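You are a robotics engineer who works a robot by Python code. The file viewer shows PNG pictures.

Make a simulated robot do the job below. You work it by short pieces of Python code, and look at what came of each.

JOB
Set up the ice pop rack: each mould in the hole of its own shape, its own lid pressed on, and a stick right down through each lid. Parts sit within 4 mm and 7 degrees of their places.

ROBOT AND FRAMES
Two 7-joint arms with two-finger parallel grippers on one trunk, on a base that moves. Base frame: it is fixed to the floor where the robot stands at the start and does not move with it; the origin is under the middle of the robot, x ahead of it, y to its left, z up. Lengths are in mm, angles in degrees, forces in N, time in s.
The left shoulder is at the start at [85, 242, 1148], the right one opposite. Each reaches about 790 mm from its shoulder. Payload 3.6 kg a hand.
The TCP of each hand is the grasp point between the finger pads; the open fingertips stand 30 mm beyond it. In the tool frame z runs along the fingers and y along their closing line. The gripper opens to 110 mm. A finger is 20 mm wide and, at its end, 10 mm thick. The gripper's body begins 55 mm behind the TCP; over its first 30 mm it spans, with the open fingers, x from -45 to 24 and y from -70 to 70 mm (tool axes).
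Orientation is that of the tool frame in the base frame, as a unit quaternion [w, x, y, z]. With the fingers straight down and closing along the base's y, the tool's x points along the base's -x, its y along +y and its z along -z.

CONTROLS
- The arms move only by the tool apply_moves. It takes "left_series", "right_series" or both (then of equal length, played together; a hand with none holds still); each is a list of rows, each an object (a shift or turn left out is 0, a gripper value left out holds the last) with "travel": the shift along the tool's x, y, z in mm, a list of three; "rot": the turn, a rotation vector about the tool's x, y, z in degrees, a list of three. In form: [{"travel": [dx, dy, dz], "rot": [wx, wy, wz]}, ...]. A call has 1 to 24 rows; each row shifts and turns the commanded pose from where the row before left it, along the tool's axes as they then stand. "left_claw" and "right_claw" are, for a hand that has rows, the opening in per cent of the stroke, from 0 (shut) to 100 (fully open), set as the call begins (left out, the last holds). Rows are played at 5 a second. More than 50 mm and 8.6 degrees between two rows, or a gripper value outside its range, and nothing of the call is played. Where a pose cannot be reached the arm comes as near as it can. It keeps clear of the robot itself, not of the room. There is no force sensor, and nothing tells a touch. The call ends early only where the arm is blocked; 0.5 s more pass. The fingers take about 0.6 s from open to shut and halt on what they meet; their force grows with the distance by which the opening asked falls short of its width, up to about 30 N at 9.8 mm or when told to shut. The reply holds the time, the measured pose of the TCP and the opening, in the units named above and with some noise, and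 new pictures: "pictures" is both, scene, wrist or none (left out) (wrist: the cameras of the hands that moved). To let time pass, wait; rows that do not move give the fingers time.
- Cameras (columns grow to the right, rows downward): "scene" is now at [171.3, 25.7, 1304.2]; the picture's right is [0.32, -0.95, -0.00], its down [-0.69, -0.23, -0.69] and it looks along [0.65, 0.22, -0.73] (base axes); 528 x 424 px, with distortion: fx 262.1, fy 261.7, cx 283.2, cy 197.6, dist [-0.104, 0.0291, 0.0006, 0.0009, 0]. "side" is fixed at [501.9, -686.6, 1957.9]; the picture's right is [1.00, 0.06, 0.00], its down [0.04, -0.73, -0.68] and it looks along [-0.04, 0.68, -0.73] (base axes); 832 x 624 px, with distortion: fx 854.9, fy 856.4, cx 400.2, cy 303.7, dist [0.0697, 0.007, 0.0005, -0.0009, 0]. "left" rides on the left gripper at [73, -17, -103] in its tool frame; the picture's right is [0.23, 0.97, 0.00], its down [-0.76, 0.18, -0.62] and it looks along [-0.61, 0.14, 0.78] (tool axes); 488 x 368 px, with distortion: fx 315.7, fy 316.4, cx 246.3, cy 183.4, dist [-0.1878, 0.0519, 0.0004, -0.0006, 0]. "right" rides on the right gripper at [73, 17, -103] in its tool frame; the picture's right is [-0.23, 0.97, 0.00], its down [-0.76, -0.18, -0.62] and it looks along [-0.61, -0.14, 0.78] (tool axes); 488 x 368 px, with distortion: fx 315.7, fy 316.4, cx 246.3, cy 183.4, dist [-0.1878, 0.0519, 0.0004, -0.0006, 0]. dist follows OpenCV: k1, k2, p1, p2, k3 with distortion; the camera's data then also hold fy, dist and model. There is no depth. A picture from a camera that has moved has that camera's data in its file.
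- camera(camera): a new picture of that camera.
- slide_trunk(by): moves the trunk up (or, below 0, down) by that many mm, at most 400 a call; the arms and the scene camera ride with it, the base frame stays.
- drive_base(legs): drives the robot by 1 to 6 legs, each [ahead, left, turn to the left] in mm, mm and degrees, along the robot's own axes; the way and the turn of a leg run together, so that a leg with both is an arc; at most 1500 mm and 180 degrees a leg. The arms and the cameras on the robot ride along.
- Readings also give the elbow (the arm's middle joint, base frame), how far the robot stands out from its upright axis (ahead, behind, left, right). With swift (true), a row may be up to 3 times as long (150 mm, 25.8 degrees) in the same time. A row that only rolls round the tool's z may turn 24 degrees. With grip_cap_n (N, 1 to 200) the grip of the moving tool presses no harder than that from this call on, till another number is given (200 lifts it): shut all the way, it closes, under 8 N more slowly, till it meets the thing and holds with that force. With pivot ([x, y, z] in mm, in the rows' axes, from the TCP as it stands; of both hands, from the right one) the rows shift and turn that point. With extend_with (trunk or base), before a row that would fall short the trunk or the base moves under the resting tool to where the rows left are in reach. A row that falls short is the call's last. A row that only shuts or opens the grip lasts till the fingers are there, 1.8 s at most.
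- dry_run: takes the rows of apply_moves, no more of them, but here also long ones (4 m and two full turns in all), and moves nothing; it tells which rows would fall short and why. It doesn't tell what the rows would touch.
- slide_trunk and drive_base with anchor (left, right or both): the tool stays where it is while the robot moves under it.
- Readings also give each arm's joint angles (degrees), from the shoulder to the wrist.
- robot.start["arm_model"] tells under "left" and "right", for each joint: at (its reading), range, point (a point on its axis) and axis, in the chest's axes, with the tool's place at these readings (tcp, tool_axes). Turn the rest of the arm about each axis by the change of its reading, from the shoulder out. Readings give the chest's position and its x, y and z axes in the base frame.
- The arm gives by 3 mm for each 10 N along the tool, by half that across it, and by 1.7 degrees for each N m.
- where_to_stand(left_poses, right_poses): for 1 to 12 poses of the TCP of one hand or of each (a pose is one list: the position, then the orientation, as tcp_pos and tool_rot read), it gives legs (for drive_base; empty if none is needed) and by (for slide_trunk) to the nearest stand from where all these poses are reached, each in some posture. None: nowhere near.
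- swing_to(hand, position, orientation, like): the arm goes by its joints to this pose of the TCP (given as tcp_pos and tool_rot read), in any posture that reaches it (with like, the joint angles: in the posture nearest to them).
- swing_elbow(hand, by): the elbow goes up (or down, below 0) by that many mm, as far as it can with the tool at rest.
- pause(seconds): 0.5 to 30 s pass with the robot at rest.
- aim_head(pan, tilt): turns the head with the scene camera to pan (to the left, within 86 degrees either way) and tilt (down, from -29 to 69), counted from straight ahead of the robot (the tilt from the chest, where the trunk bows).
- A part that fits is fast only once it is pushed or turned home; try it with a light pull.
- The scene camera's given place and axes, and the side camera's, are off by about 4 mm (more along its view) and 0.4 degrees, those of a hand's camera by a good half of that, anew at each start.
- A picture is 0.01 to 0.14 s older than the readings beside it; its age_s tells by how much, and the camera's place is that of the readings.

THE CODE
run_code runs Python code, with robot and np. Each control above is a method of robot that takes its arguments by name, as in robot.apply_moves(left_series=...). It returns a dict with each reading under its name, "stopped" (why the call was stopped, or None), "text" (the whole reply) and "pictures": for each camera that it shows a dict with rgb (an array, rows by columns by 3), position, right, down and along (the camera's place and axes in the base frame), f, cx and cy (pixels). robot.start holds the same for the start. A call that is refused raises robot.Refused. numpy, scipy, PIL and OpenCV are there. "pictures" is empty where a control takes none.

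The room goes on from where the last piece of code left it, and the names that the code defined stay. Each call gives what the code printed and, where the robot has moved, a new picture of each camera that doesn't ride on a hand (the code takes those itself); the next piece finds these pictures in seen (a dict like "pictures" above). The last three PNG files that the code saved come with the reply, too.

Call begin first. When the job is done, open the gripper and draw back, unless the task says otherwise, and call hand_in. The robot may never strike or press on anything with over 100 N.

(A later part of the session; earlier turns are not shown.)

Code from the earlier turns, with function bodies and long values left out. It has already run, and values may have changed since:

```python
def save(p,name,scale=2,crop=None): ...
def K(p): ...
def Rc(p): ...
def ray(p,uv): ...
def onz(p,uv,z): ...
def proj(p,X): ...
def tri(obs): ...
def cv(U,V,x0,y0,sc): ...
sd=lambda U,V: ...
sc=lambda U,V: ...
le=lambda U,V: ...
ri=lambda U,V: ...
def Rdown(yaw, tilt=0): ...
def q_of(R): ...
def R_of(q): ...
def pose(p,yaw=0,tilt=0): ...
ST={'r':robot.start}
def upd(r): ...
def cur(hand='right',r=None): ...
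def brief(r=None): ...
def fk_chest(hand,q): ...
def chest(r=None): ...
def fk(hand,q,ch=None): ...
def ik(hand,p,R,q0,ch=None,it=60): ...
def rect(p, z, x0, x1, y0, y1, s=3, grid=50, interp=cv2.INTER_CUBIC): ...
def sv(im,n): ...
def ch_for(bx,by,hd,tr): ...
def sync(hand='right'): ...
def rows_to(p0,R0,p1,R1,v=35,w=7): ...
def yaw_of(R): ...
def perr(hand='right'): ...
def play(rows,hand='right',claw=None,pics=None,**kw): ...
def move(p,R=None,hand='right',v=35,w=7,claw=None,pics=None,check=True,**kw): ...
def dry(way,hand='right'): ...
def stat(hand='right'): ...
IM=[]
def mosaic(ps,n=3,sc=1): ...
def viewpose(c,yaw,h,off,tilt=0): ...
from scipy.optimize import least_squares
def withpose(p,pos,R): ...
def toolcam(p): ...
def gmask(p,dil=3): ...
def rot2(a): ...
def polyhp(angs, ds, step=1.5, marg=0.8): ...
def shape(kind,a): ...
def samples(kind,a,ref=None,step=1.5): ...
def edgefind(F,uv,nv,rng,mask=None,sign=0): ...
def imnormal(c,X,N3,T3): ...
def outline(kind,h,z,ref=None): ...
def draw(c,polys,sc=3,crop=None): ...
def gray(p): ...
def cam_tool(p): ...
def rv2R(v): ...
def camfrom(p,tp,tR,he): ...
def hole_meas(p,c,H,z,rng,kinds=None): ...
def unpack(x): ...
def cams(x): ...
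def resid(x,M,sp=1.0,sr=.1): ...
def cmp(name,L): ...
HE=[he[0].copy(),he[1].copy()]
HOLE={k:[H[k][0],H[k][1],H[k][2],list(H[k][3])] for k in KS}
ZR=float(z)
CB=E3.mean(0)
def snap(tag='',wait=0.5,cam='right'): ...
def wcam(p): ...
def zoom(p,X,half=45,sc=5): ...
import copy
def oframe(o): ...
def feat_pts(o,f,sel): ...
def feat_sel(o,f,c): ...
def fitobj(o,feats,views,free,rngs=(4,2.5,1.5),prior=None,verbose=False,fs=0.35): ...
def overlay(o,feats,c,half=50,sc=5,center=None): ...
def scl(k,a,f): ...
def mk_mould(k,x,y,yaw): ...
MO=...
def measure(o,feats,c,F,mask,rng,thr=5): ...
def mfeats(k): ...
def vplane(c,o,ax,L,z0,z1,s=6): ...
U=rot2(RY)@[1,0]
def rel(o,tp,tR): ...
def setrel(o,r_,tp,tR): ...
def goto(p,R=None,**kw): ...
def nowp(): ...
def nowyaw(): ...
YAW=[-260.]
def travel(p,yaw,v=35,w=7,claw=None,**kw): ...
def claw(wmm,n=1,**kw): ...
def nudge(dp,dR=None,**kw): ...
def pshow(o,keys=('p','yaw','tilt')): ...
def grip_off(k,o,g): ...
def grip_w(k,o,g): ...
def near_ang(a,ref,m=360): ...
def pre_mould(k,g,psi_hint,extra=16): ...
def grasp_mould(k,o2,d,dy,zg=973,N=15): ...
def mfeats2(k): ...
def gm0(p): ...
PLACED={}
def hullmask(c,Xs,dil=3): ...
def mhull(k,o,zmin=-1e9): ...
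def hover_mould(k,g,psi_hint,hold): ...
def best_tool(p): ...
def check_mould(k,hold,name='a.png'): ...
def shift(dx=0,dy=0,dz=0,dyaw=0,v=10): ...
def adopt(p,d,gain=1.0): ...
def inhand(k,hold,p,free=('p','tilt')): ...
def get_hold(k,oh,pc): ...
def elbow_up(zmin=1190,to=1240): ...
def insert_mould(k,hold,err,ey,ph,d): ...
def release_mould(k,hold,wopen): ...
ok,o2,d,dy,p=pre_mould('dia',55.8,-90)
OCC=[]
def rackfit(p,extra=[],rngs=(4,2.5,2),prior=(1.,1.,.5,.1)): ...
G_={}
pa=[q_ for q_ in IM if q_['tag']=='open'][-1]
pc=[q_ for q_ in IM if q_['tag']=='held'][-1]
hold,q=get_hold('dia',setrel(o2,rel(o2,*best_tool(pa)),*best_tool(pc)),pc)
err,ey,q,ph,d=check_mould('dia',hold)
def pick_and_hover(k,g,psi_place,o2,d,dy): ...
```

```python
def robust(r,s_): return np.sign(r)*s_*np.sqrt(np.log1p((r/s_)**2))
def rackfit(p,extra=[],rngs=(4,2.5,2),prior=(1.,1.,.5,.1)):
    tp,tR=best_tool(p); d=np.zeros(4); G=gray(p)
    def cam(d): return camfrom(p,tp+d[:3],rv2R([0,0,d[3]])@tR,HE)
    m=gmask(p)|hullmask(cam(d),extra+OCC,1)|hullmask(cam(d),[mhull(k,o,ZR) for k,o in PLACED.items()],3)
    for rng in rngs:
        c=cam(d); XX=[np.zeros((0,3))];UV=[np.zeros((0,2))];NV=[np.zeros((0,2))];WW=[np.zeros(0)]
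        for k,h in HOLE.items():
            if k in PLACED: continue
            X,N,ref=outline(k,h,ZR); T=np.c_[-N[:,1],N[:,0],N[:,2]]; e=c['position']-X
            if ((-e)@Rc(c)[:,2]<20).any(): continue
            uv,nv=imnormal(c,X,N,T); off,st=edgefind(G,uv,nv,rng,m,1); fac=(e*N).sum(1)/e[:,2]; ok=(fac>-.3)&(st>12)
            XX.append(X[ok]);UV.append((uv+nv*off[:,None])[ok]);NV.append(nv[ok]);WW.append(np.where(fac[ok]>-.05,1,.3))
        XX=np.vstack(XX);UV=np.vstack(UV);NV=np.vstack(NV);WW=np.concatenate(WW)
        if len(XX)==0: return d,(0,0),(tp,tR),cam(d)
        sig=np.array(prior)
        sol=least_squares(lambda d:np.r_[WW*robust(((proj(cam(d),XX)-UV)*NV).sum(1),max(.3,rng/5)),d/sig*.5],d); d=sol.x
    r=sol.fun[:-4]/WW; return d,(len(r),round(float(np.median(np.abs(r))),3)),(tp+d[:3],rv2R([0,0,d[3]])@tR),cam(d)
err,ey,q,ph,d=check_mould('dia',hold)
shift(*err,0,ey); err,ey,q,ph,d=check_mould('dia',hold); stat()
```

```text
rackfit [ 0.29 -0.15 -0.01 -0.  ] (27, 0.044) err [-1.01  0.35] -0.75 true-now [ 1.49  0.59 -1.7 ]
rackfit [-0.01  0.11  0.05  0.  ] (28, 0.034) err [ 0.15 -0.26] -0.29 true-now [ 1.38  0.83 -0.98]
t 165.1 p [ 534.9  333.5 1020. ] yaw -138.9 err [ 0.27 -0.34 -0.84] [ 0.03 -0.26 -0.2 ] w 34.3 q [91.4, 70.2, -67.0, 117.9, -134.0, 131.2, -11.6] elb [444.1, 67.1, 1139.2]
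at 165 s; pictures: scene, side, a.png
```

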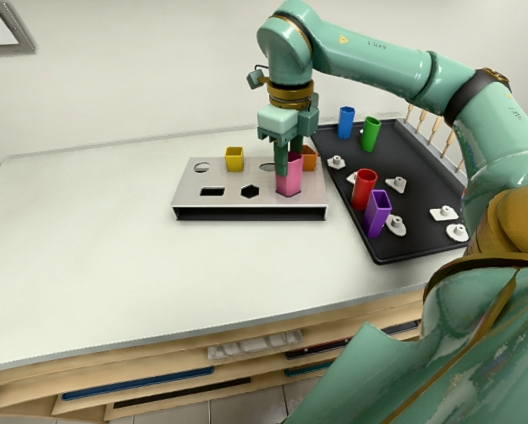

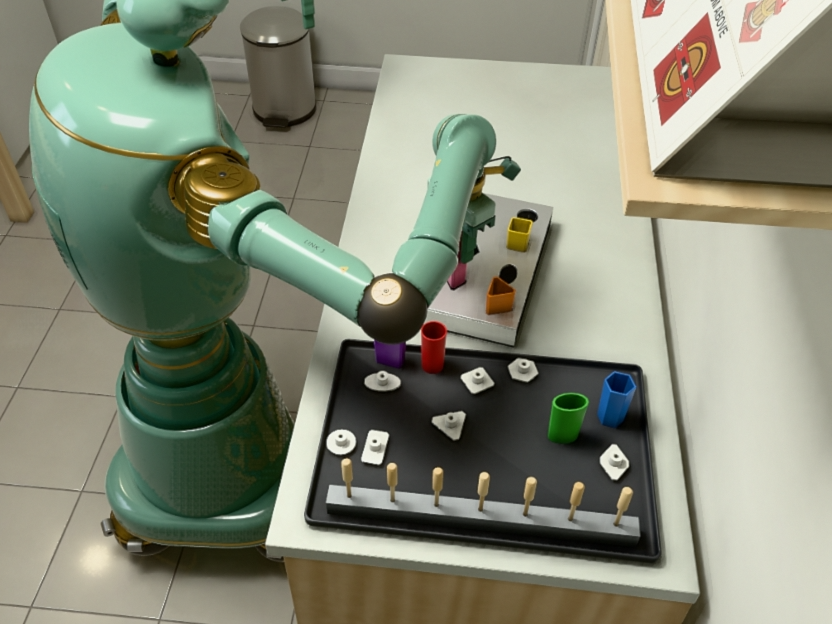

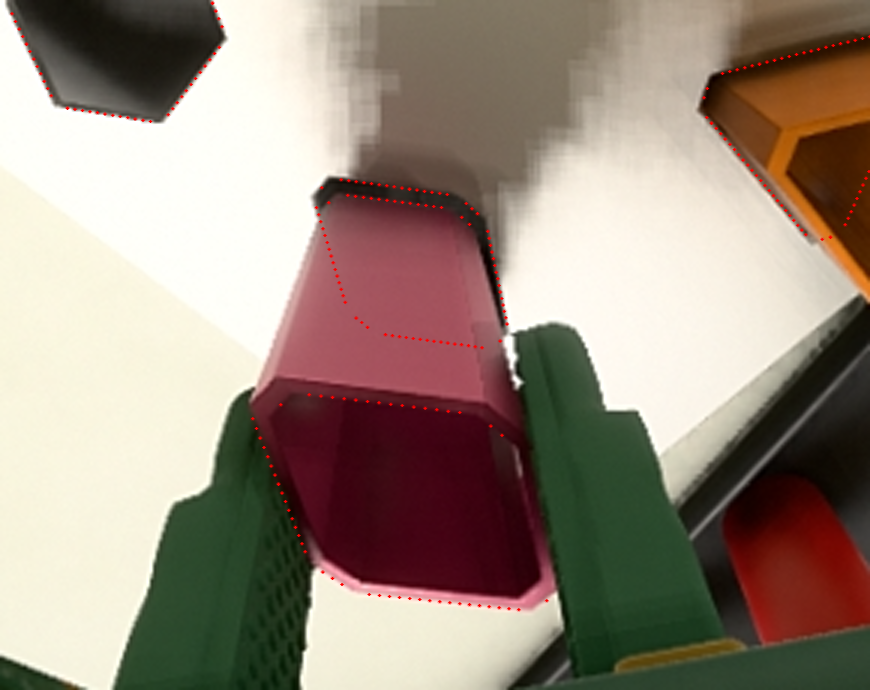

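```python
insert_mould('dia',hold,err,ey,ph,d)
release_mould('dia',hold,50)
elbow_up(1190,1230)
MO['circ']['yaw']=[-95.]
ok,o2,d,dy,p=pre_mould('circ',0,-185)
```

```text
1006.0 z-now -0.24 err [ 0.42 -0.41] (28, 0.038) hand [-0.11  0.05  0.27] (34, 0.152, 0.82)
988.0 z-now 0.15 err [ 0.33 -0.28] (18, 0.047) hand [-0.21  0.06  0.38] (36, 0.163, 0.83)
978.6 z-now 0.96 err [-0.43 -0.17] (22, 0.099) hand [-0.28 -0.03  0.54] (31, 0.17, 0.84)
974.6 z-now 1.45 err [-0.31  0.07] (22, 0.053) hand [-0.29 -0.02  0.53] (31, 0.184, 0.84)
t 178.0 p [ 499.1  181.4 1008.3] yaw 174.8 err [-2.26 -0.6  -1.4 ] [ 0.01  0.1  -0.28] w 56.1 q [141.3, 102.3, -115.9, 126.5, -138.7, 135.6, 10.8] elb [321.0, -32.3, 1115.7]
(120, 0.623, 0.49) p [500.16 183.41 969.  ] yaw [-95.] tilt [0 0]
ok False corr [0.61 1.2 ] 0 z est 1009.5155262001097
at 179 s; pictures: scene, side, c.png, b.png, a.png
```

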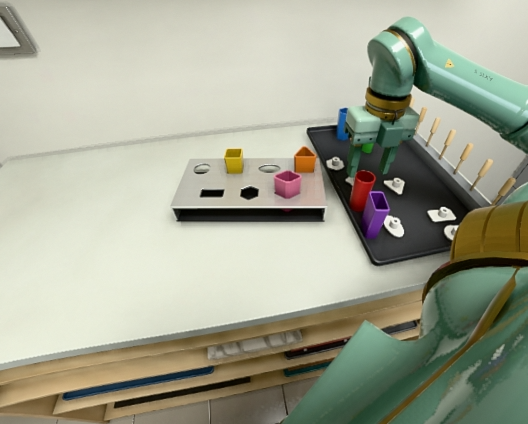

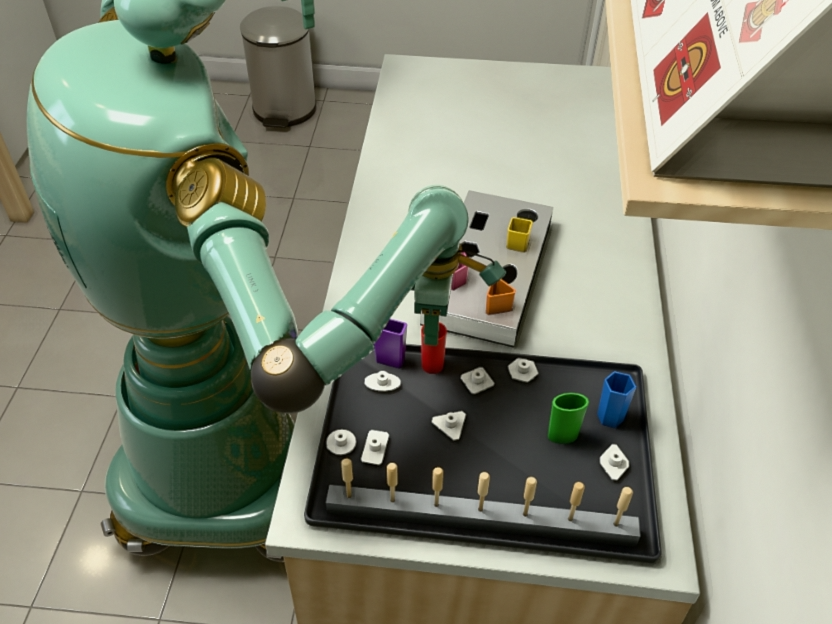

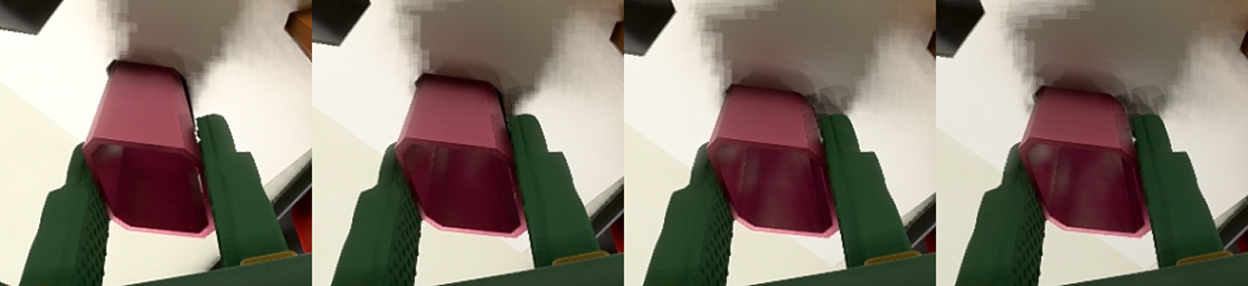

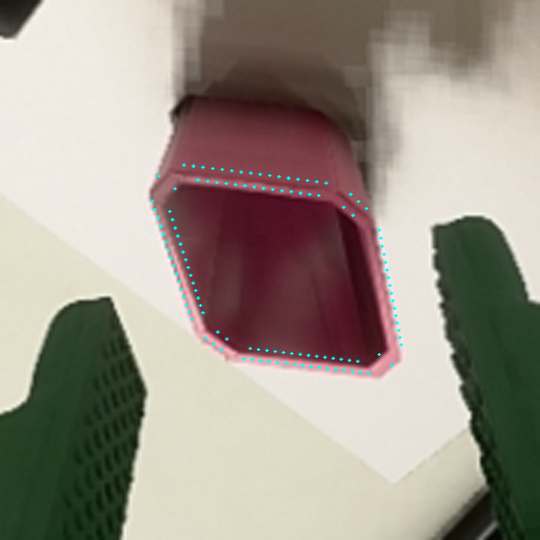

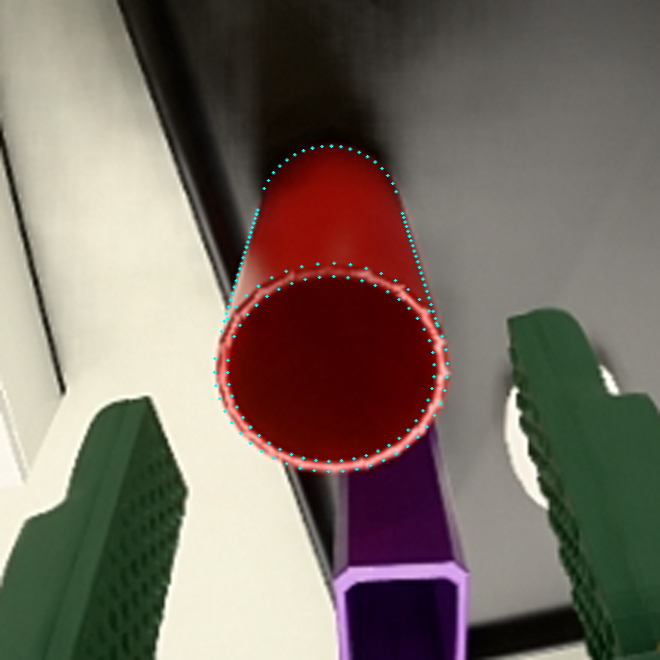

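```python
def refit_pre(k,g):
    o=MO[k]; p=snap('pre'); c=wcam(p)
    o2=fitobj(o,mfeats(k),[(c,gmask(p))],[('p',0),('p',1)]+([] if k=='circ' else ['yaw']),rngs=(4,3,2)); pshow(o2)
    tp,tR=best_tool(p); d=np.array(o2['p'][:2])+grip_off(k,o2,g)-tp[:2]; dy=near_ang(o2['yaw'][0]+g-90-yaw_of(tR),0,180) if k!='circ' else 0
    assert o2['q'][0]>70 and o2['q'][1]<.8 and np.linalg.norm(np.array(o2['p'])-o['p'])<3.5
    print('corr',d,dy); return o2,d,dy
elbow_up(1190,1200); stat()
o2,d,dy=refit_pre('circ',0)
hold,err,ey,ph,d=pick_and_hover('circ',0,-150,o2,d,dy)
```

```text
t 180.6 p [ 500.4  181.4 1009.3] yaw 175.0 err [-0.96 -0.6  -0.4 ] [-0.11 -0.01 -0.17] w 56.1 q [68.9, 104.0, -54.1, 126.6, -116.4, 109.5, 24.6] elb [306.3, -37.9, 1195.9]
(123, 0.616, 0.5) p [500.06 183.45 969.  ] yaw [-95.] tilt [0 0]
corr [0.29 1.4 ] 0
t 185.0 p [501.4 183.1 972.6] yaw 174.8 err [-0.25 -0.3  -0.1 ] [-0.1   0.11 -0.28] w 39.3 q [67.1, 103.5, -59.9, 127.3, -116.8, 101.0, 29.3] elb [313.6, -34.4, 1191.4]
t 186.9 p [ 500.8  183.  1080.4] yaw 174.8 err [-0.85 -0.4   0.7 ] [ 0.01 -0.01 -0.28] w 39.3 q [64.8, 101.6, -35.6, 122.5, -119.8, 128.9, 14.8] elb [318.8, -32.4, 1197.7]
held fit (100, 0.149, 0.9) exp [-2.05  1.49  3.84] got [-0.11 -0.42  3.84] bottom [-0.03  1.28 86.82] dyaw 0.00
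t 191.2 p [ 661.9  502.8 1023.9] yaw -150.1 err [ 0.49 -0.29  0.69] [ 0.13 -0.34 -0.21] w 39.3 q [101.5, 32.0, -78.0, 64.5, -139.9, 126.7, -13.0] elb [497.9, 266.3, 1154.5]
psi -150.0 rackfit [ 0.48 -0.85  0.03  0.04] (14, 0.142) err [-1.42 -0.27] 0
rackfit [-0.62 -0.42  0.06 -0.  ] (15, 0.084) err [-0.24  0.27] 0 true-now [ 1.19 -0.17 -0.05]
t 193.0 p [ 660.7  502.7 1021.4] yaw -150.0 err [ 0.72 -0.13  0.19] [ 0.1  -0.23 -0.1 ] w 39.3 q [101.2, 32.2, -77.9, 65.1, -139.9, 126.6, -12.6] elb [501.8, 264.8, 1156.5]
at 193 s; pictures: scene, side, c.png, a.png
```

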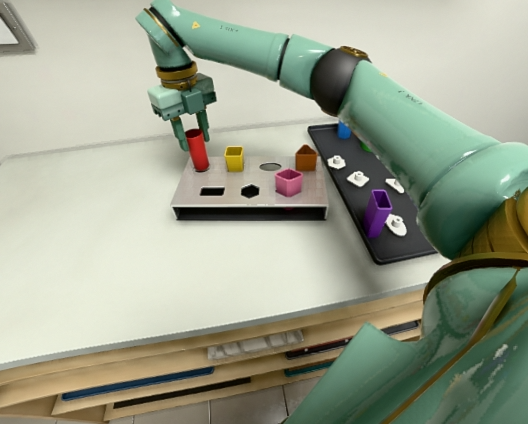

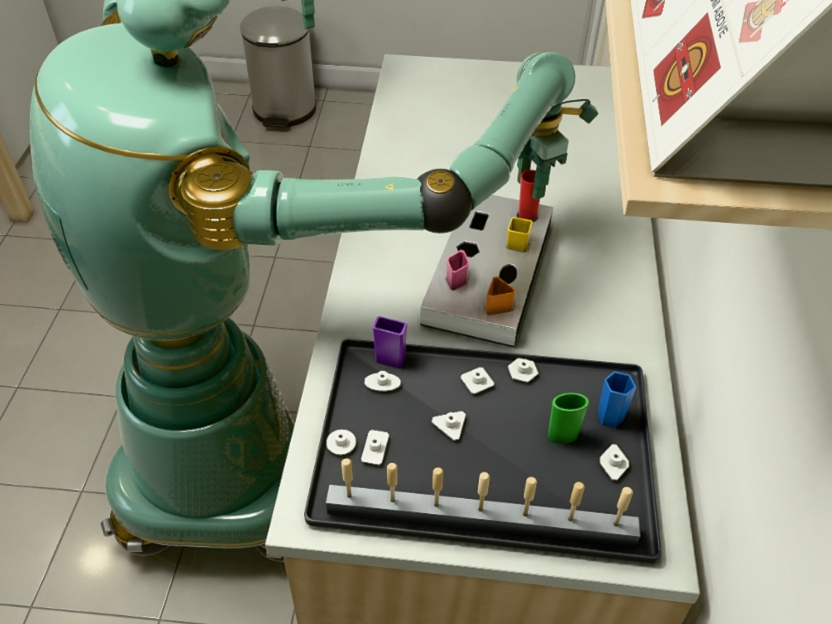

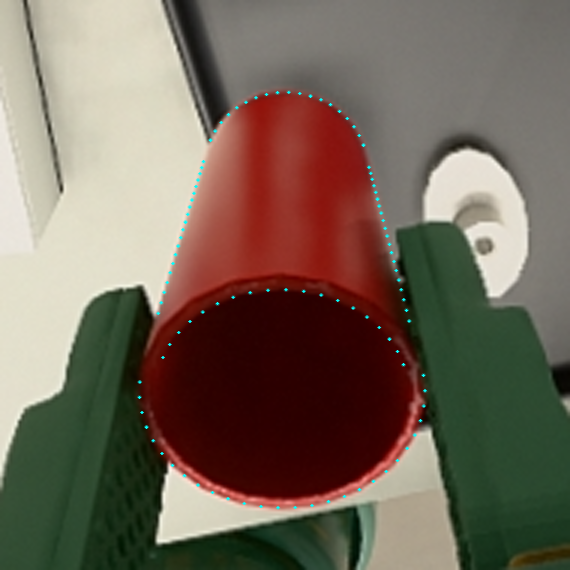

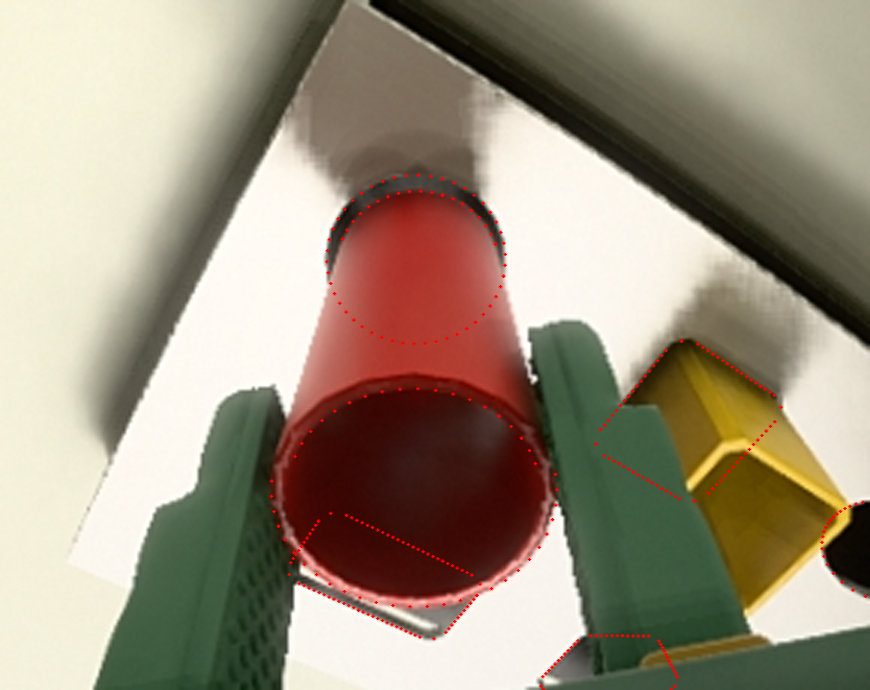

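```python
insert_mould('circ',hold,err,ey,ph,d)
release_mould('circ',hold,55)
elbow_up(1200,1230)
ok,o2,d,dy,p=pre_mould('rect',90,-195)
```

```text
1006.0 z-now -0.55 err [0.44 0.04] (11, 0.108) hand [-0.6   0.34  2.5 ] (38, 0.452, 0.53)
988.0 z-now 0.53 err [ 0.09 -0.11] (23, 0.061) hand [0.06 0.36 1.89] (32, 0.322, 0.69)
978.9 z-now 0.62 err [-0.16 -0.25] (21, 0.051) hand [-2.63 -0.68  5.08] (37, 0.272, 0.68)
Traceback (most recent call last):
  File "code39", line 2, in <module>
    insert_mould('circ',hold,err,ey,ph,d)
    ~~~~~~~~~~~~^^^^^^^^^^^^^^^^^^^^^^^^^
  File "code33", line 12, in insert_mould
    sv(mosaic(ims,2,2),'c.png'); raise RuntimeError('blocked?')
                                 ^^^^^^^^^^^^^^^^^^^^^^^^^^^^^^
RuntimeError: blocked?
at 197 s; pictures: scene, side, c.png
```

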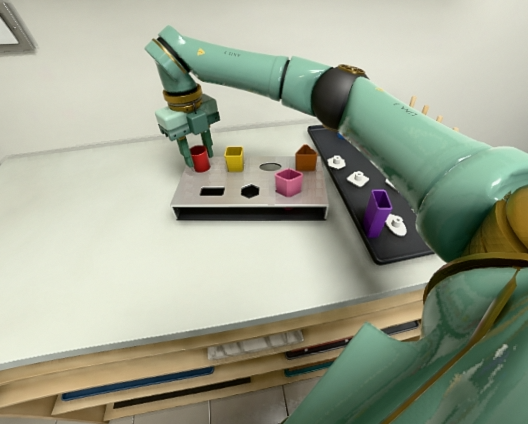

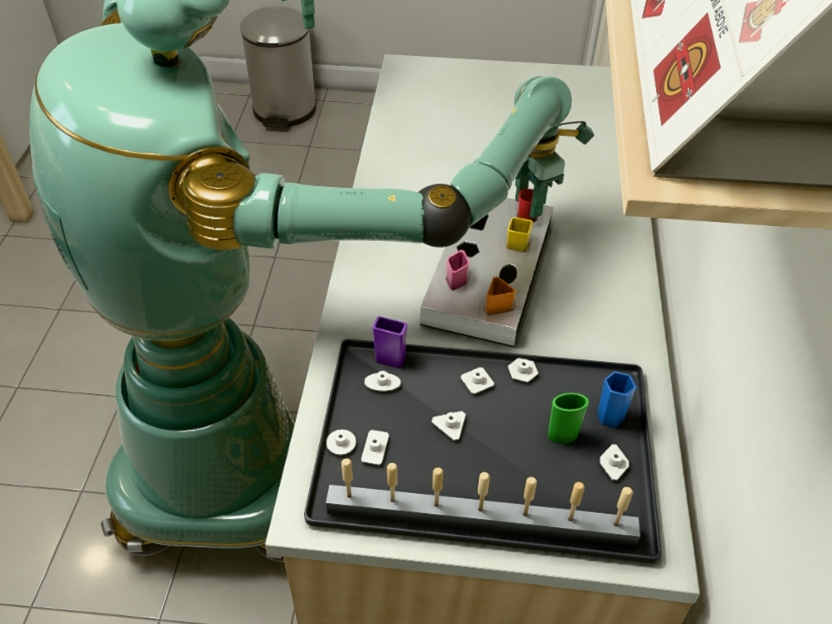

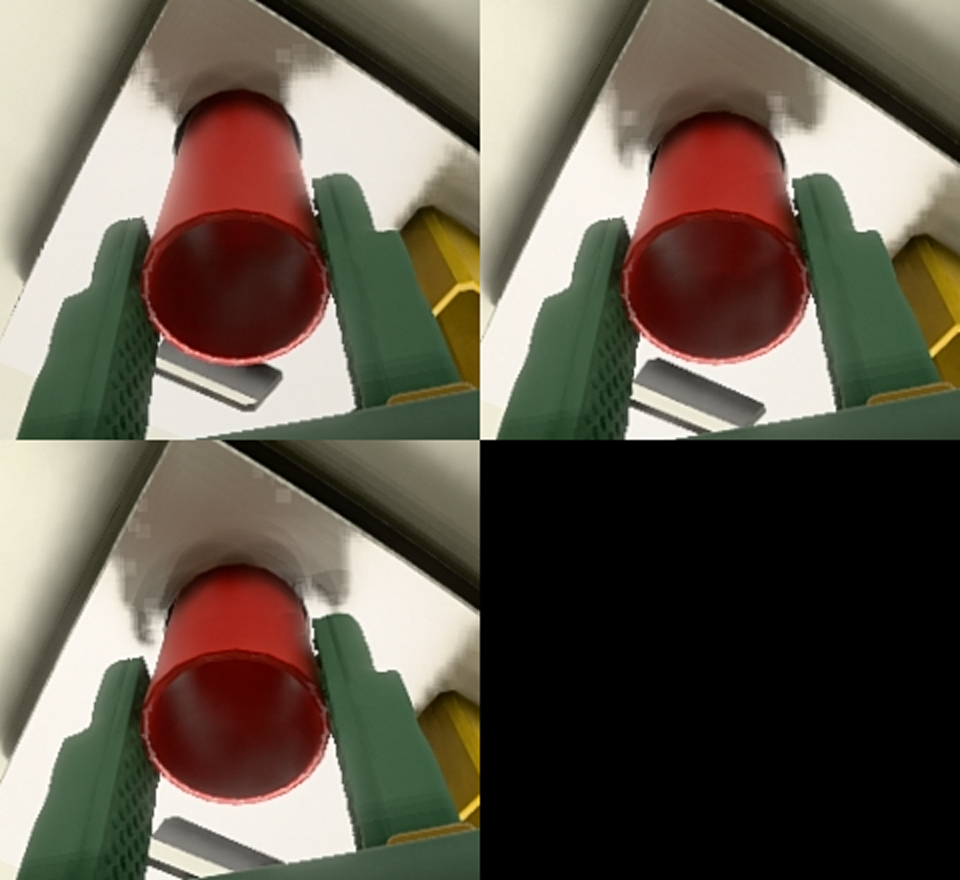

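```python
travel([*nowp()[:2],972.1+hold[0][2]-1],YAW[0],v=5); p=snap('ins'); d,q,tt,c=rackfit(p,[mhull('circ',setrel(MO['circ'],hold,*best_tool(p)))]); print(tt[0],nowp())
release_mould('circ',hold,55)
elbow_up(1200,1230)
ok,o2,d,dy,p=pre_mould('rect',90,-195)
def insert_mould(k,hold,err,ey,ph,d):
    adopt(ph,d); h=HOLE[k]; mid=hold[0]+hold[1]@[0,0,-42.]
    zc=972.1+hold[0][2]; ims=[]
    for z_ in (1006,988,zc+3,zc-1):
        e=np.clip(err,-1.2,1.2) if z_>zc else np.zeros(2)
        travel([*(nowp()[:2]+e),z_],YAW[0],v=7); p=snap('ins'); d,q,tt,c=rackfit(p,[mhull(k,setrel(MO[k],hold,*best_tool(p)))])
        h2,q2=inhand(k,hold,p,('p',)); err=np.array(h[:2])-(tt[0]+tt[1]@mid)[:2]
        if q[0]<25: err*=.5
        print('%.1f'%z_,'z-now %.2f'%(tt[0][2]-nowp()[2]),'err',err,q,'hand',h2[0]-hold[0],q2); ims.append(p['rgb'][20:240,130:370])
        if (z_>zc and tt[0][2]-nowp()[2]>3) or (h2[0][2]-hold[0][2])<-3:
            sv(mosaic(ims,2,2),'c.png'); raise RuntimeError('blocked?')
    sv(mosaic(ims,4,1.3),'c.png')
```

```text
[661.3  502.86 976.12] [661.77 503.05 974.94]
t 206.5 p [ 431.3  190.4 1009.3] yaw 164.6 err [-2.36  1.22 -0.4 ] [-0.12  0.01 -0.51] w 43.2 q [127.1, 108.4, -99.6, 141.3, -133.1, 135.1, 29.5] elb [287.7, -45.9, 1115.9]
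(134, 0.534, 0.54) p [433.23 190.38 969.  ] yaw [-17.43] tilt [0 0]
ok True corr [0.5  0.22] -1.98 z est 1010.1151910892611
at 207 s; pictures: scene, side, b.png, a.png
```

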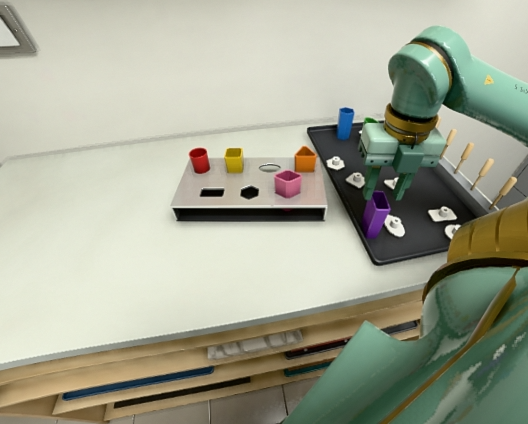

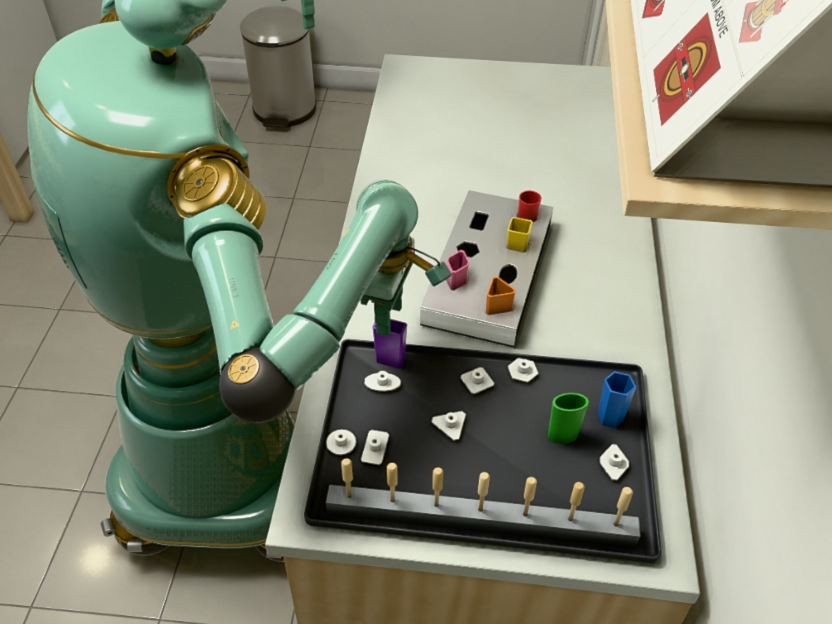

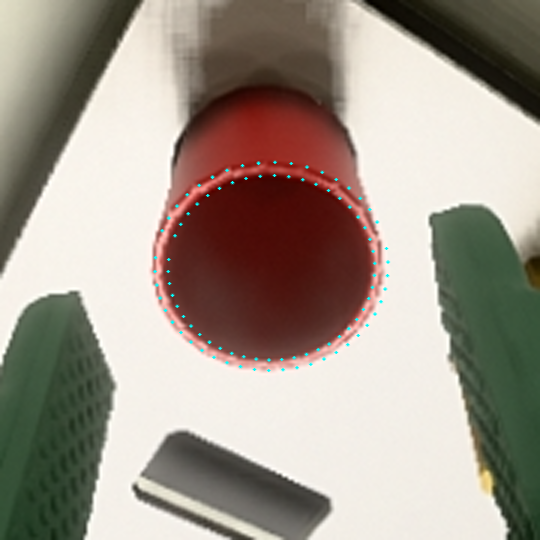

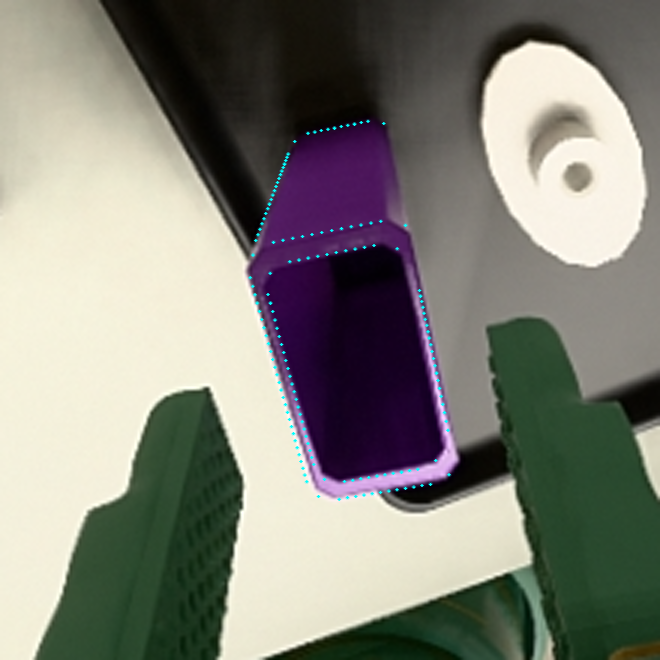

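```python
o2=fitobj(MO['rect'],mfeats2('rect'),[(wcam(p),gmask(p))],[('p',0),('p',1),'yaw'],rngs=(3,2)); pshow(o2)
o2['yaw']=[-15.2]
hold,err,ey,ph,d=pick_and_hover('rect',90,-104,o2,d,0.2)
```

```text
(106, 0.33, 0.77) p [432.92 190.04 969.  ] yaw [-16.51] tilt [0 0]
t 210.7 p [432.3 189.9 973.2] yaw 165.2 err [-1.86  0.5   0.5 ] [ 0.1  -0.14 -0.13] w 26.2 q [125.0, 110.4, -106.6, 142.2, -134.1, 125.3, 33.7] elb [279.8, -48.6, 1109.6]
t 212.9 p [ 432.1  189.8 1080.8] yaw 165.2 err [-2.06  0.4   1.1 ] [ 0.11 -0.02 -0.13] w 26.2 q [121.5, 102.3, -79.0, 136.6, -132.9, 152.4, 19.4] elb [309.8, -38.1, 1143.3]
held fit (91, 0.391, 0.58) exp [0.45 1.02 3.76] got [-0.04 -0.21  3.76] bottom [-0.13  3.33 86.68] dyaw 0.15
t 217.6 p [ 573.6  484.7 1023. ] yaw -104.6 err [ 1.59 -0.51 -0.07] [ 0.08  0.01 -0.48] w 26.2 q [108.0, 42.8, -89.4, 93.3, -123.7, 117.5, -34.2] elb [499.0, 205.5, 1185.6]
psi -104.3 rackfit [ 0.11 -0.98 -0.04 -0.  ] (25, 0.145) err [-2.09  0.63] 0.33
rackfit [ 0.63 -0.43  0.01  0.  ] (20, 0.133) err [ 0.28 -0.52] -0.21 true-now [ 1.75  0.04 -0.45]
t 219.0 p [ 570.7  485.9 1020.1] yaw -104.0 err [ 0.77  0.06 -0.97] [-0.08  0.03 -0.15] w 26.2 q [107.8, 42.8, -89.4, 93.7, -123.6, 117.3, -34.1] elb [495.0, 208.6, 1181.5]
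at 219 s; pictures: scene, side, c.png, a.png
```

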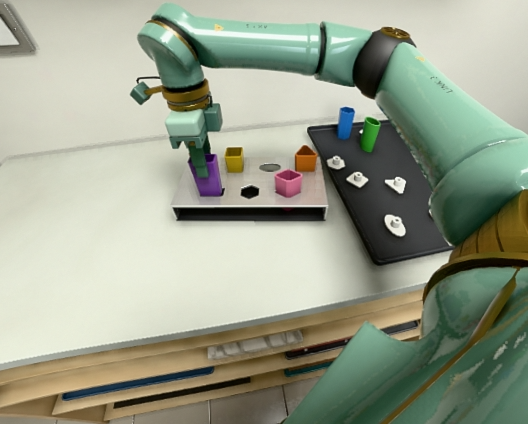

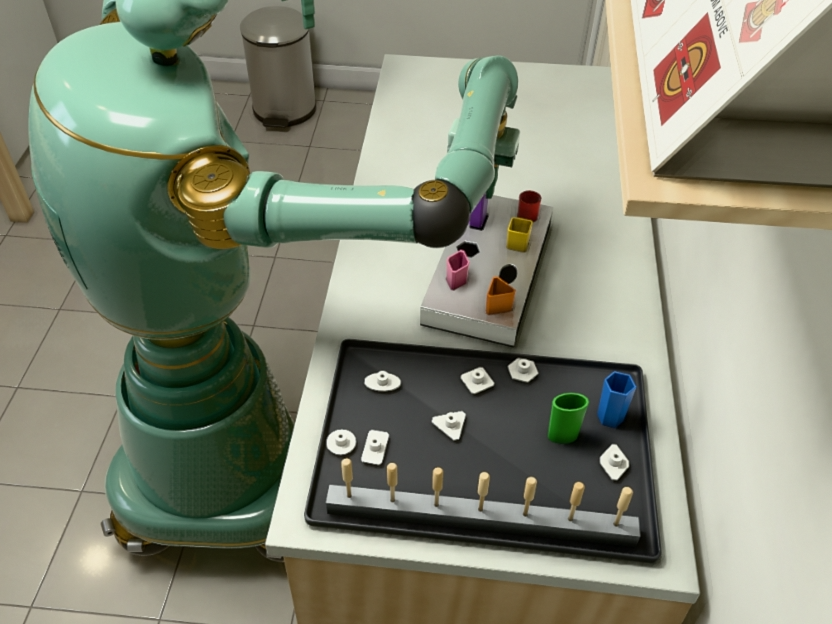

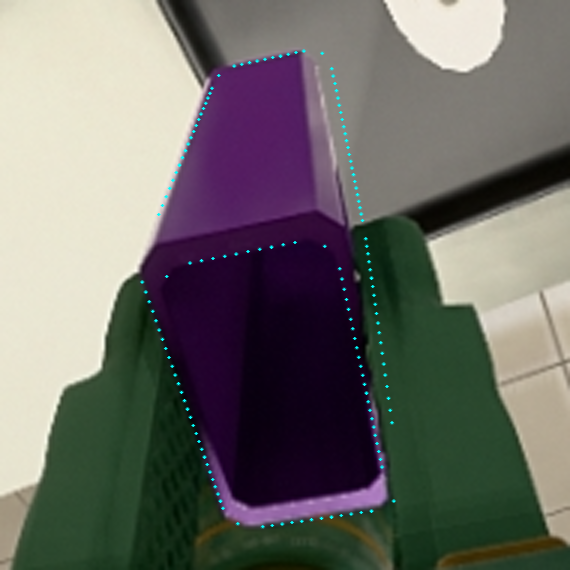

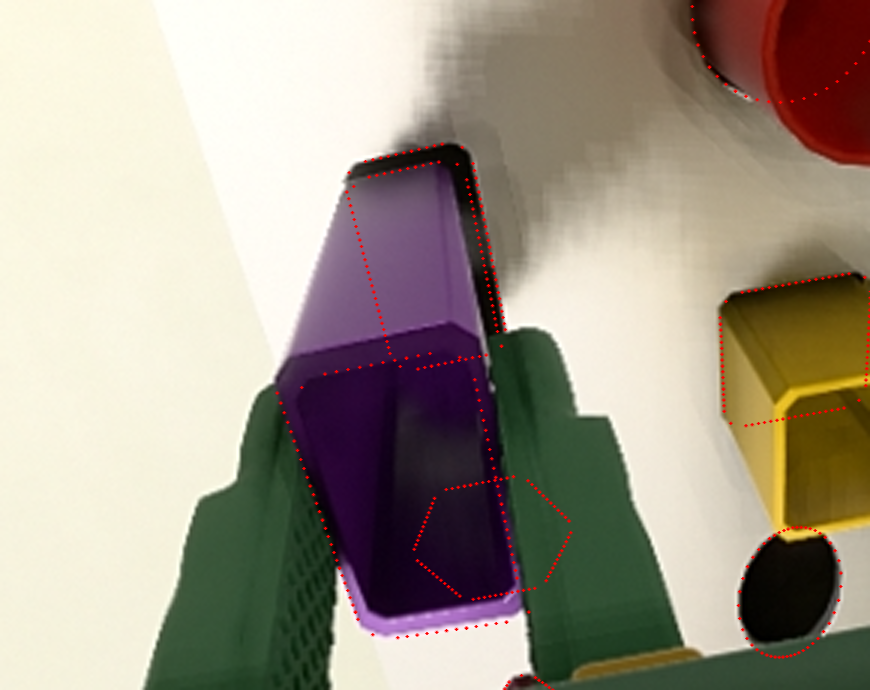

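```python
MO['rect']['so']=[25.2,13.3,2.8]; MO['rect']['sb']=scl('rect',MO['rect']['so'],.865); MO['rect']['si']=[21.6,11.4,2.5]
def mfeats3(k): return [('ring',k,'so','zt','far',0),('ring',k,'si','zt','near',1),('ring',k,'sb','zb','near',0),('sil',k,'sb','zb','so','zt',.02,.7,0)]
pc=[q_ for q_ in IM if q_['tag']=='held'][-1]; ims=[]
h0=(np.array([0,-.5,3.76]),Rdown(0).T@rv2R([0,0,180]))
for q_ in (pc,ph):
    tt=best_tool(q_); o=fitobj(setrel(MO['rect'],h0,*tt),mfeats3('rect'),[(wcam(q_),gm0(q_))],[('p',0),('p',1),'tilt','yaw'],rngs=(3,2),prior={'p':1,'tilt':.7,'yaw':.5})
    h=rel(o,*tt); print(o['q'],h[0],h[0]+h[1]@[0,0,-83.]); ims.append(overlay(o,mfeats3('rect'),wcam(q_),90,4))
sv(np.hstack(ims),'a.png')
```

```text
(91, 0.334, 0.69) [0.07 0.12 3.76] [ 0.21  1.33 86.75]
(112, 0.431, 0.64) [-0.04 -0.45  3.76] [ 0.26  1.17 86.74]
at 219 s; pictures: a.png
```

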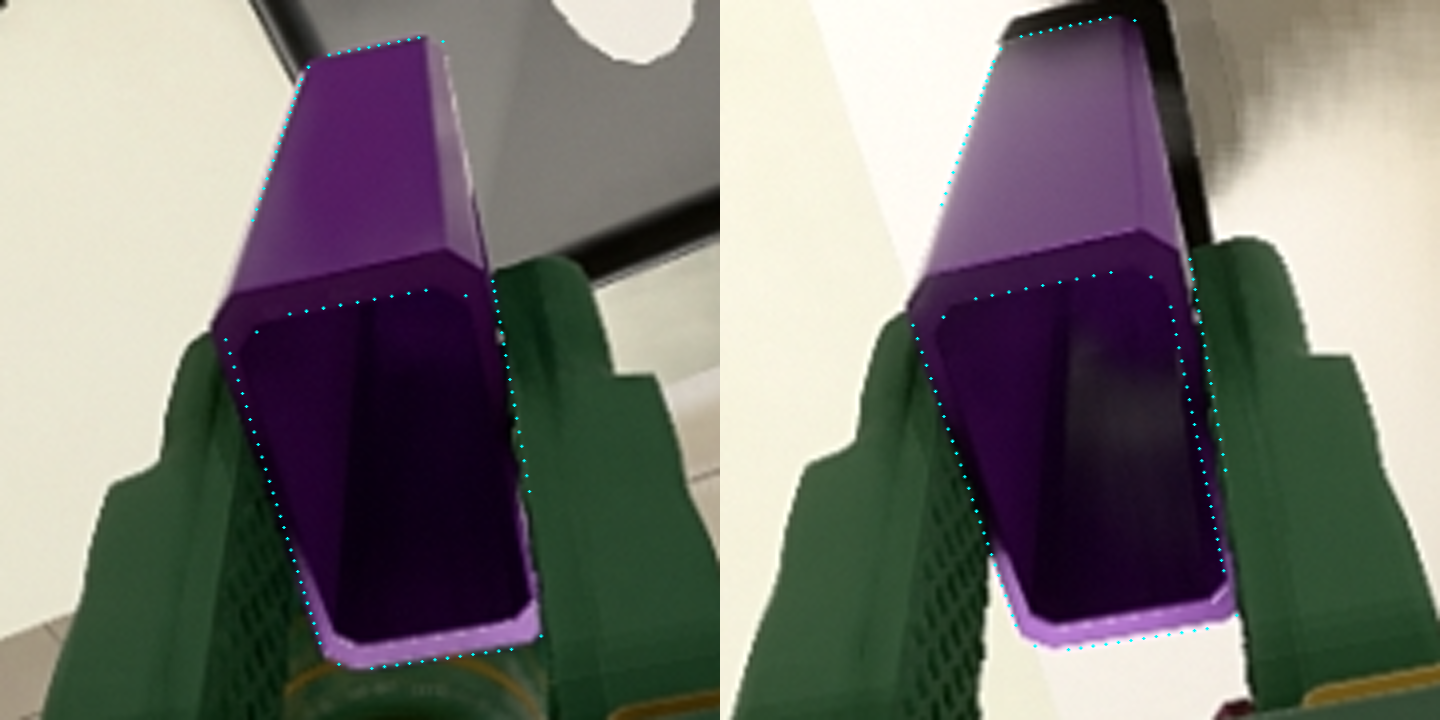

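```python
hold=h
err,ey,q,ph,d=check_mould('rect',hold); shift(*(err+0.2*U),-1,ey); err,ey,q,ph,d=check_mould('rect',hold)
```

```text
rackfit [ 0.65 -0.45 -0.03 -0.03] (39, 0.136) err [ 2.14 -1.33] 0.49 true-now [ 1.88 -0.06 -0.4 ]
rackfit [-0.02 -0.22 -0.08  0.02] (11, 0.142) err [ 0.7  -0.82] 0.03 true-now [0.98 0.75 0.51]
at 221 s; pictures: scene, side, a.png
```

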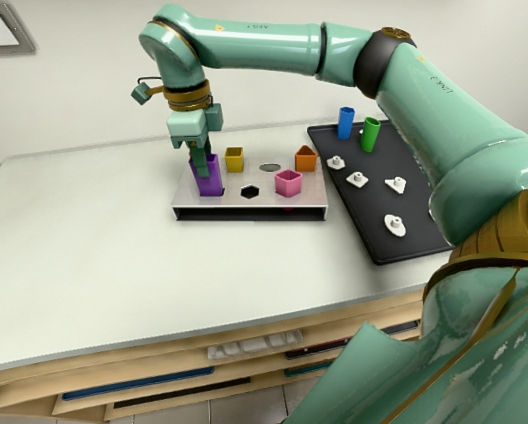

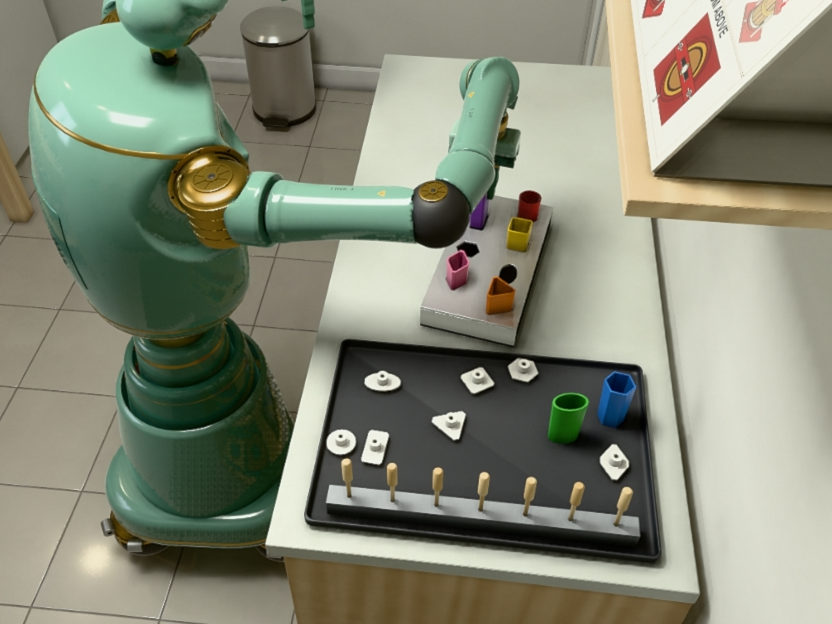

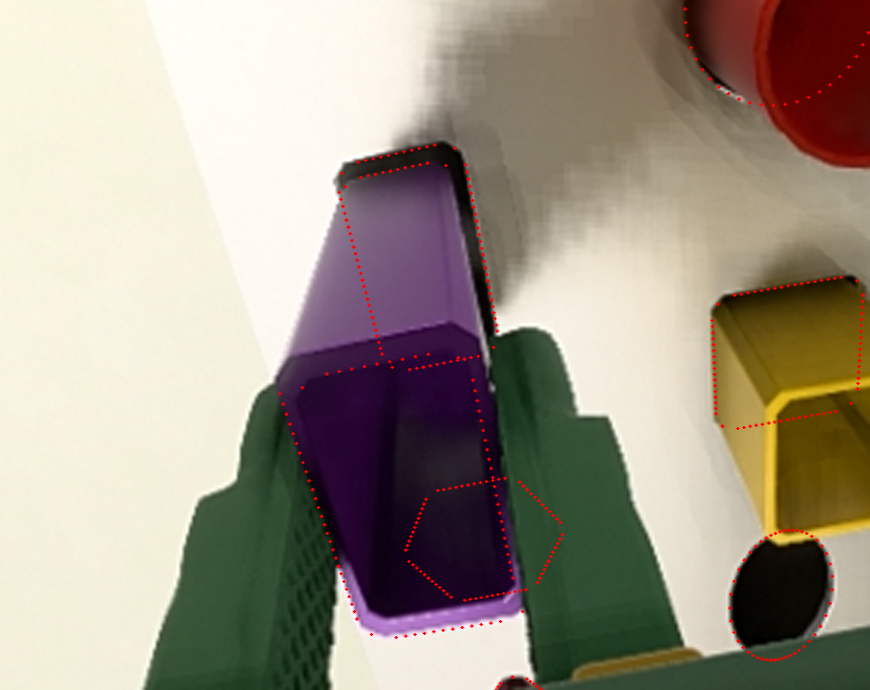

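```python
shift(*err,0,0); err,ey,q,ph,d=check_mould('rect',hold)
assert np.linalg.norm(err)<1.2
insert_mould('rect',hold,err*.5,ey,ph,d)
release_mould('rect',hold,42)
elbow_up(1200,1230)
print(dry([([699.5,59,1075],-170),([699.5,59,972],-170)]))
ok,o2,d,dy,p=pre_mould('oval',90,-170)
```

```text
rackfit [ 0.72 -0.94  0.01  0.02] (22, 0.08) err [0.22 0.95] 0.11 true-now [ 0.78 -0.18  0.29]
1006.0 z-now -0.04 err [ 0.23 -0.27] (5, 0.193) hand [ 0.53  0.1  -0.91] (53, 0.349, 0.62)
988.0 z-now -0.14 err [ 0.3  -0.53] (0, 0) hand [ 1.33  0.15 -0.92] (50, 0.215, 0.88)
978.9 z-now -0.32 err [0.12 0.2 ] (4, 0.026) hand [ 0.04 -0.08  0.4 ] (55, 0.431, 0.78)
974.9 z-now 1.90 err [0.04 0.19] (6, 0.036) hand [-0.06 -0.22  0.52] (54, 0.371, 0.72)
every row is in reach
t 234.4 p [ 696.2   58.8 1008.8] yaw -170.5 err [-3.04 -0.23 -0.9 ] [ 0.    0.22 -0.36] w 47.4 q [114.0, 79.9, -96.8, 62.0, -131.7, 119.7, -38.5] elb [410.8, 28.9, 1163.1]
(106, 0.393, 0.58) p [699.56  60.34 969.  ] yaw [9.86] tilt [0 0]
ok True corr [2.15 0.95] 0.44 z est 1008.4386731217891
at 235 s; pictures: scene, side, c.png, b.png, a.png
```

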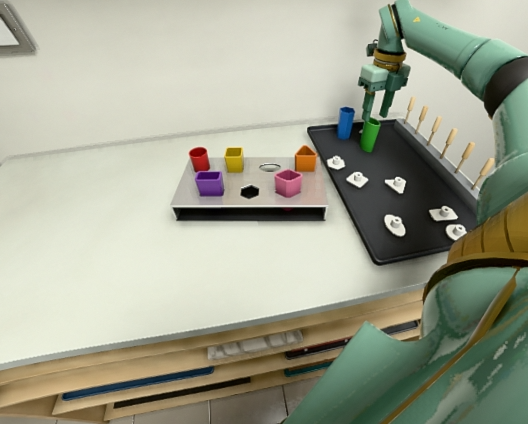

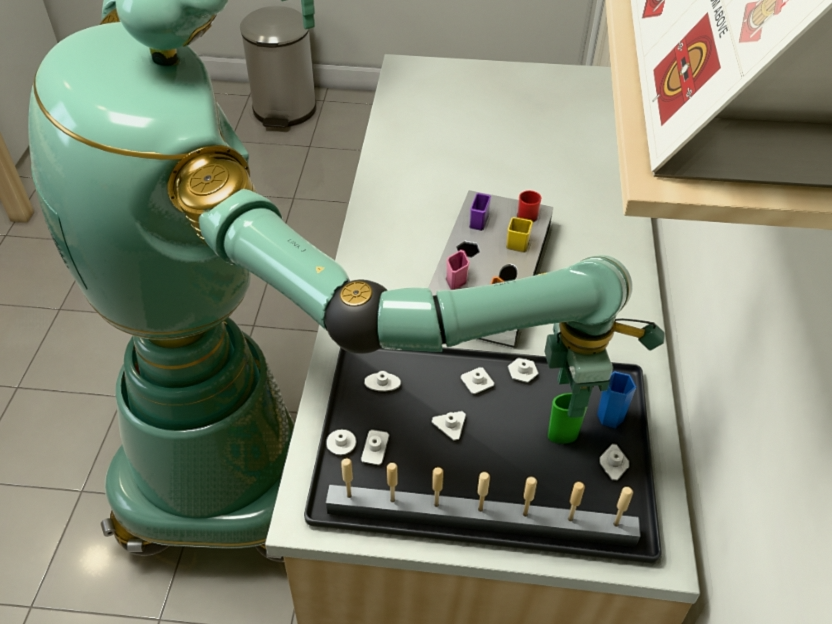

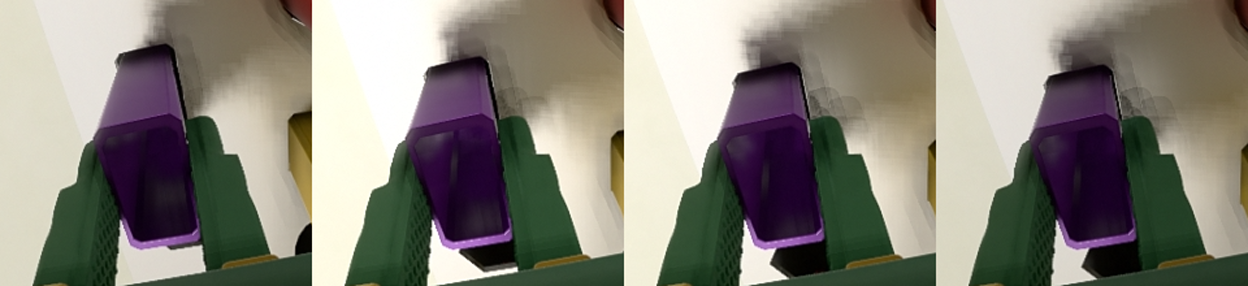

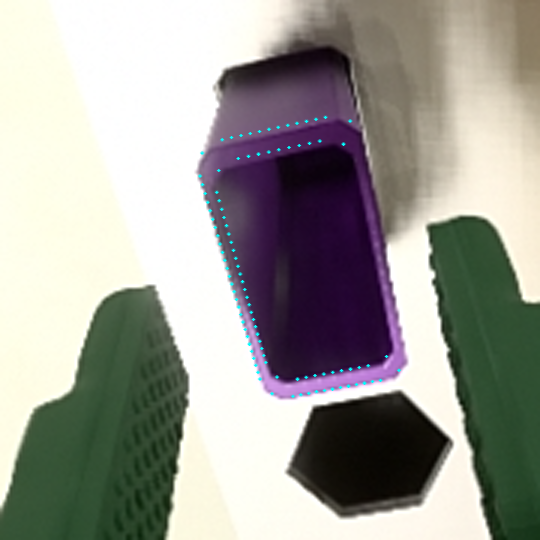

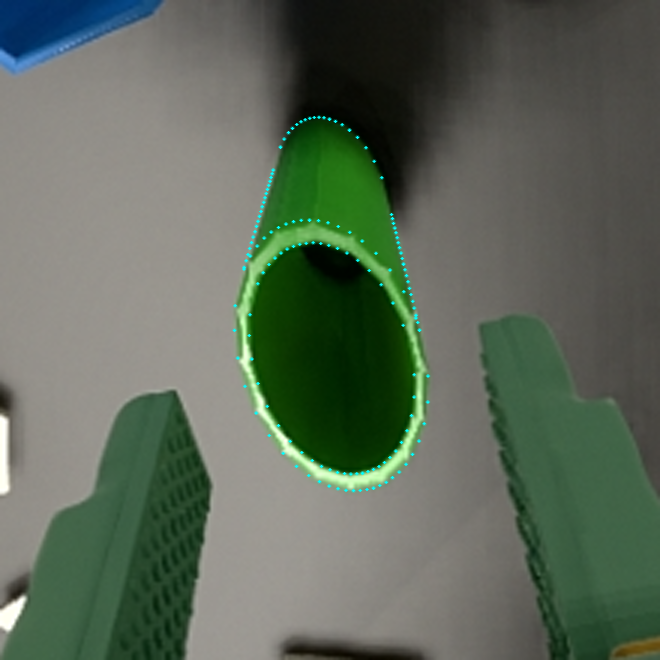

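```python
def get_hold(k,oh,pc):
    tt=best_tool(pc); r0=rel(oh,*tt)
    if k!='tri': oh=setrel(oh,(np.array([r0[0][0]*.5,-.4,r0[0][2]]),r0[1]),*tt)
    o=fitobj(oh,mfeats3(k),[(wcam(pc),gm0(pc))],[('p',0),('p',1),'tilt']+([] if k=='circ' else ['yaw']),rngs=(3.5,2.5,2),prior={'p':1,'tilt':.7,'yaw':1})
    h=rel(o,*tt); print('held fit',o['q'],'exp',r0[0],'got',h[0],'bottom',h[0]+h[1]@[0,0,-83.],'dyaw %.2f'%(o['yaw'][0]-oh['yaw'][0]))
    sv(overlay(o,mfeats3(k),wcam(pc),95,3),'c.png'); return h,o['q']
hold,err,ey,ph,d=pick_and_hover('oval',90,-104,o2,d,dy)
```

```text
t 238.6 p [697.3  59.  972.6] yaw -170.1 err [-4.09 -0.98 -0.1 ] [-0.08 -0.13 -0.45] w 30.3 q [107.5, 80.3, -96.0, 62.5, -125.6, 111.2, -34.0] elb [408.9, 28.6, 1155.1]
t 240.9 p [ 696.9   57.2 1080.4] yaw -170.1 err [-4.49 -2.78  0.7 ] [ 0.03 -0.12 -0.45] w 30.3 q [124.9, 75.7, -97.4, 56.4, -145.3, 135.8, -51.4] elb [422.0, 40.3, 1191.6]
held fit (96, 0.305, 0.81) exp [ 1.14 -0.52  3.46] got [ 0.2  -0.58  3.46] bottom [-0.    0.17 86.45] dyaw -2.00
t 244.9 p [ 621.8  351.4 1023.3] yaw -102.7 err [-1.32 -0.35  0.46] [ 0.08  0.01 -0.35] w 30.3 q [108.2, 61.6, -90.0, 94.8, -126.1, 119.2, -54.4] elb [469.3, 106.0, 1176.4]
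psi -102.4 rackfit [ 0.1   0.11  0.12 -0.1 ] (61, 0.141) err [ 0.55 -0.62] 0.36
rackfit [ 0.93  0.19 -0.13 -0.07] (56, 0.14) err [-0.27 -0.05] -0.1 true-now [-0.4   0.54  0.27]
t 246.5 p [ 622.1  349.3 1021.6] yaw -102.2 err [-1.57 -1.83  0.76] [ 0.08  0.01 -0.23] w 30.3 q [108.0, 61.6, -90.1, 94.7, -126.0, 118.8, -54.9] elb [468.2, 105.6, 1177.7]
at 246 s; pictures: scene, side, c.png, a.png
```

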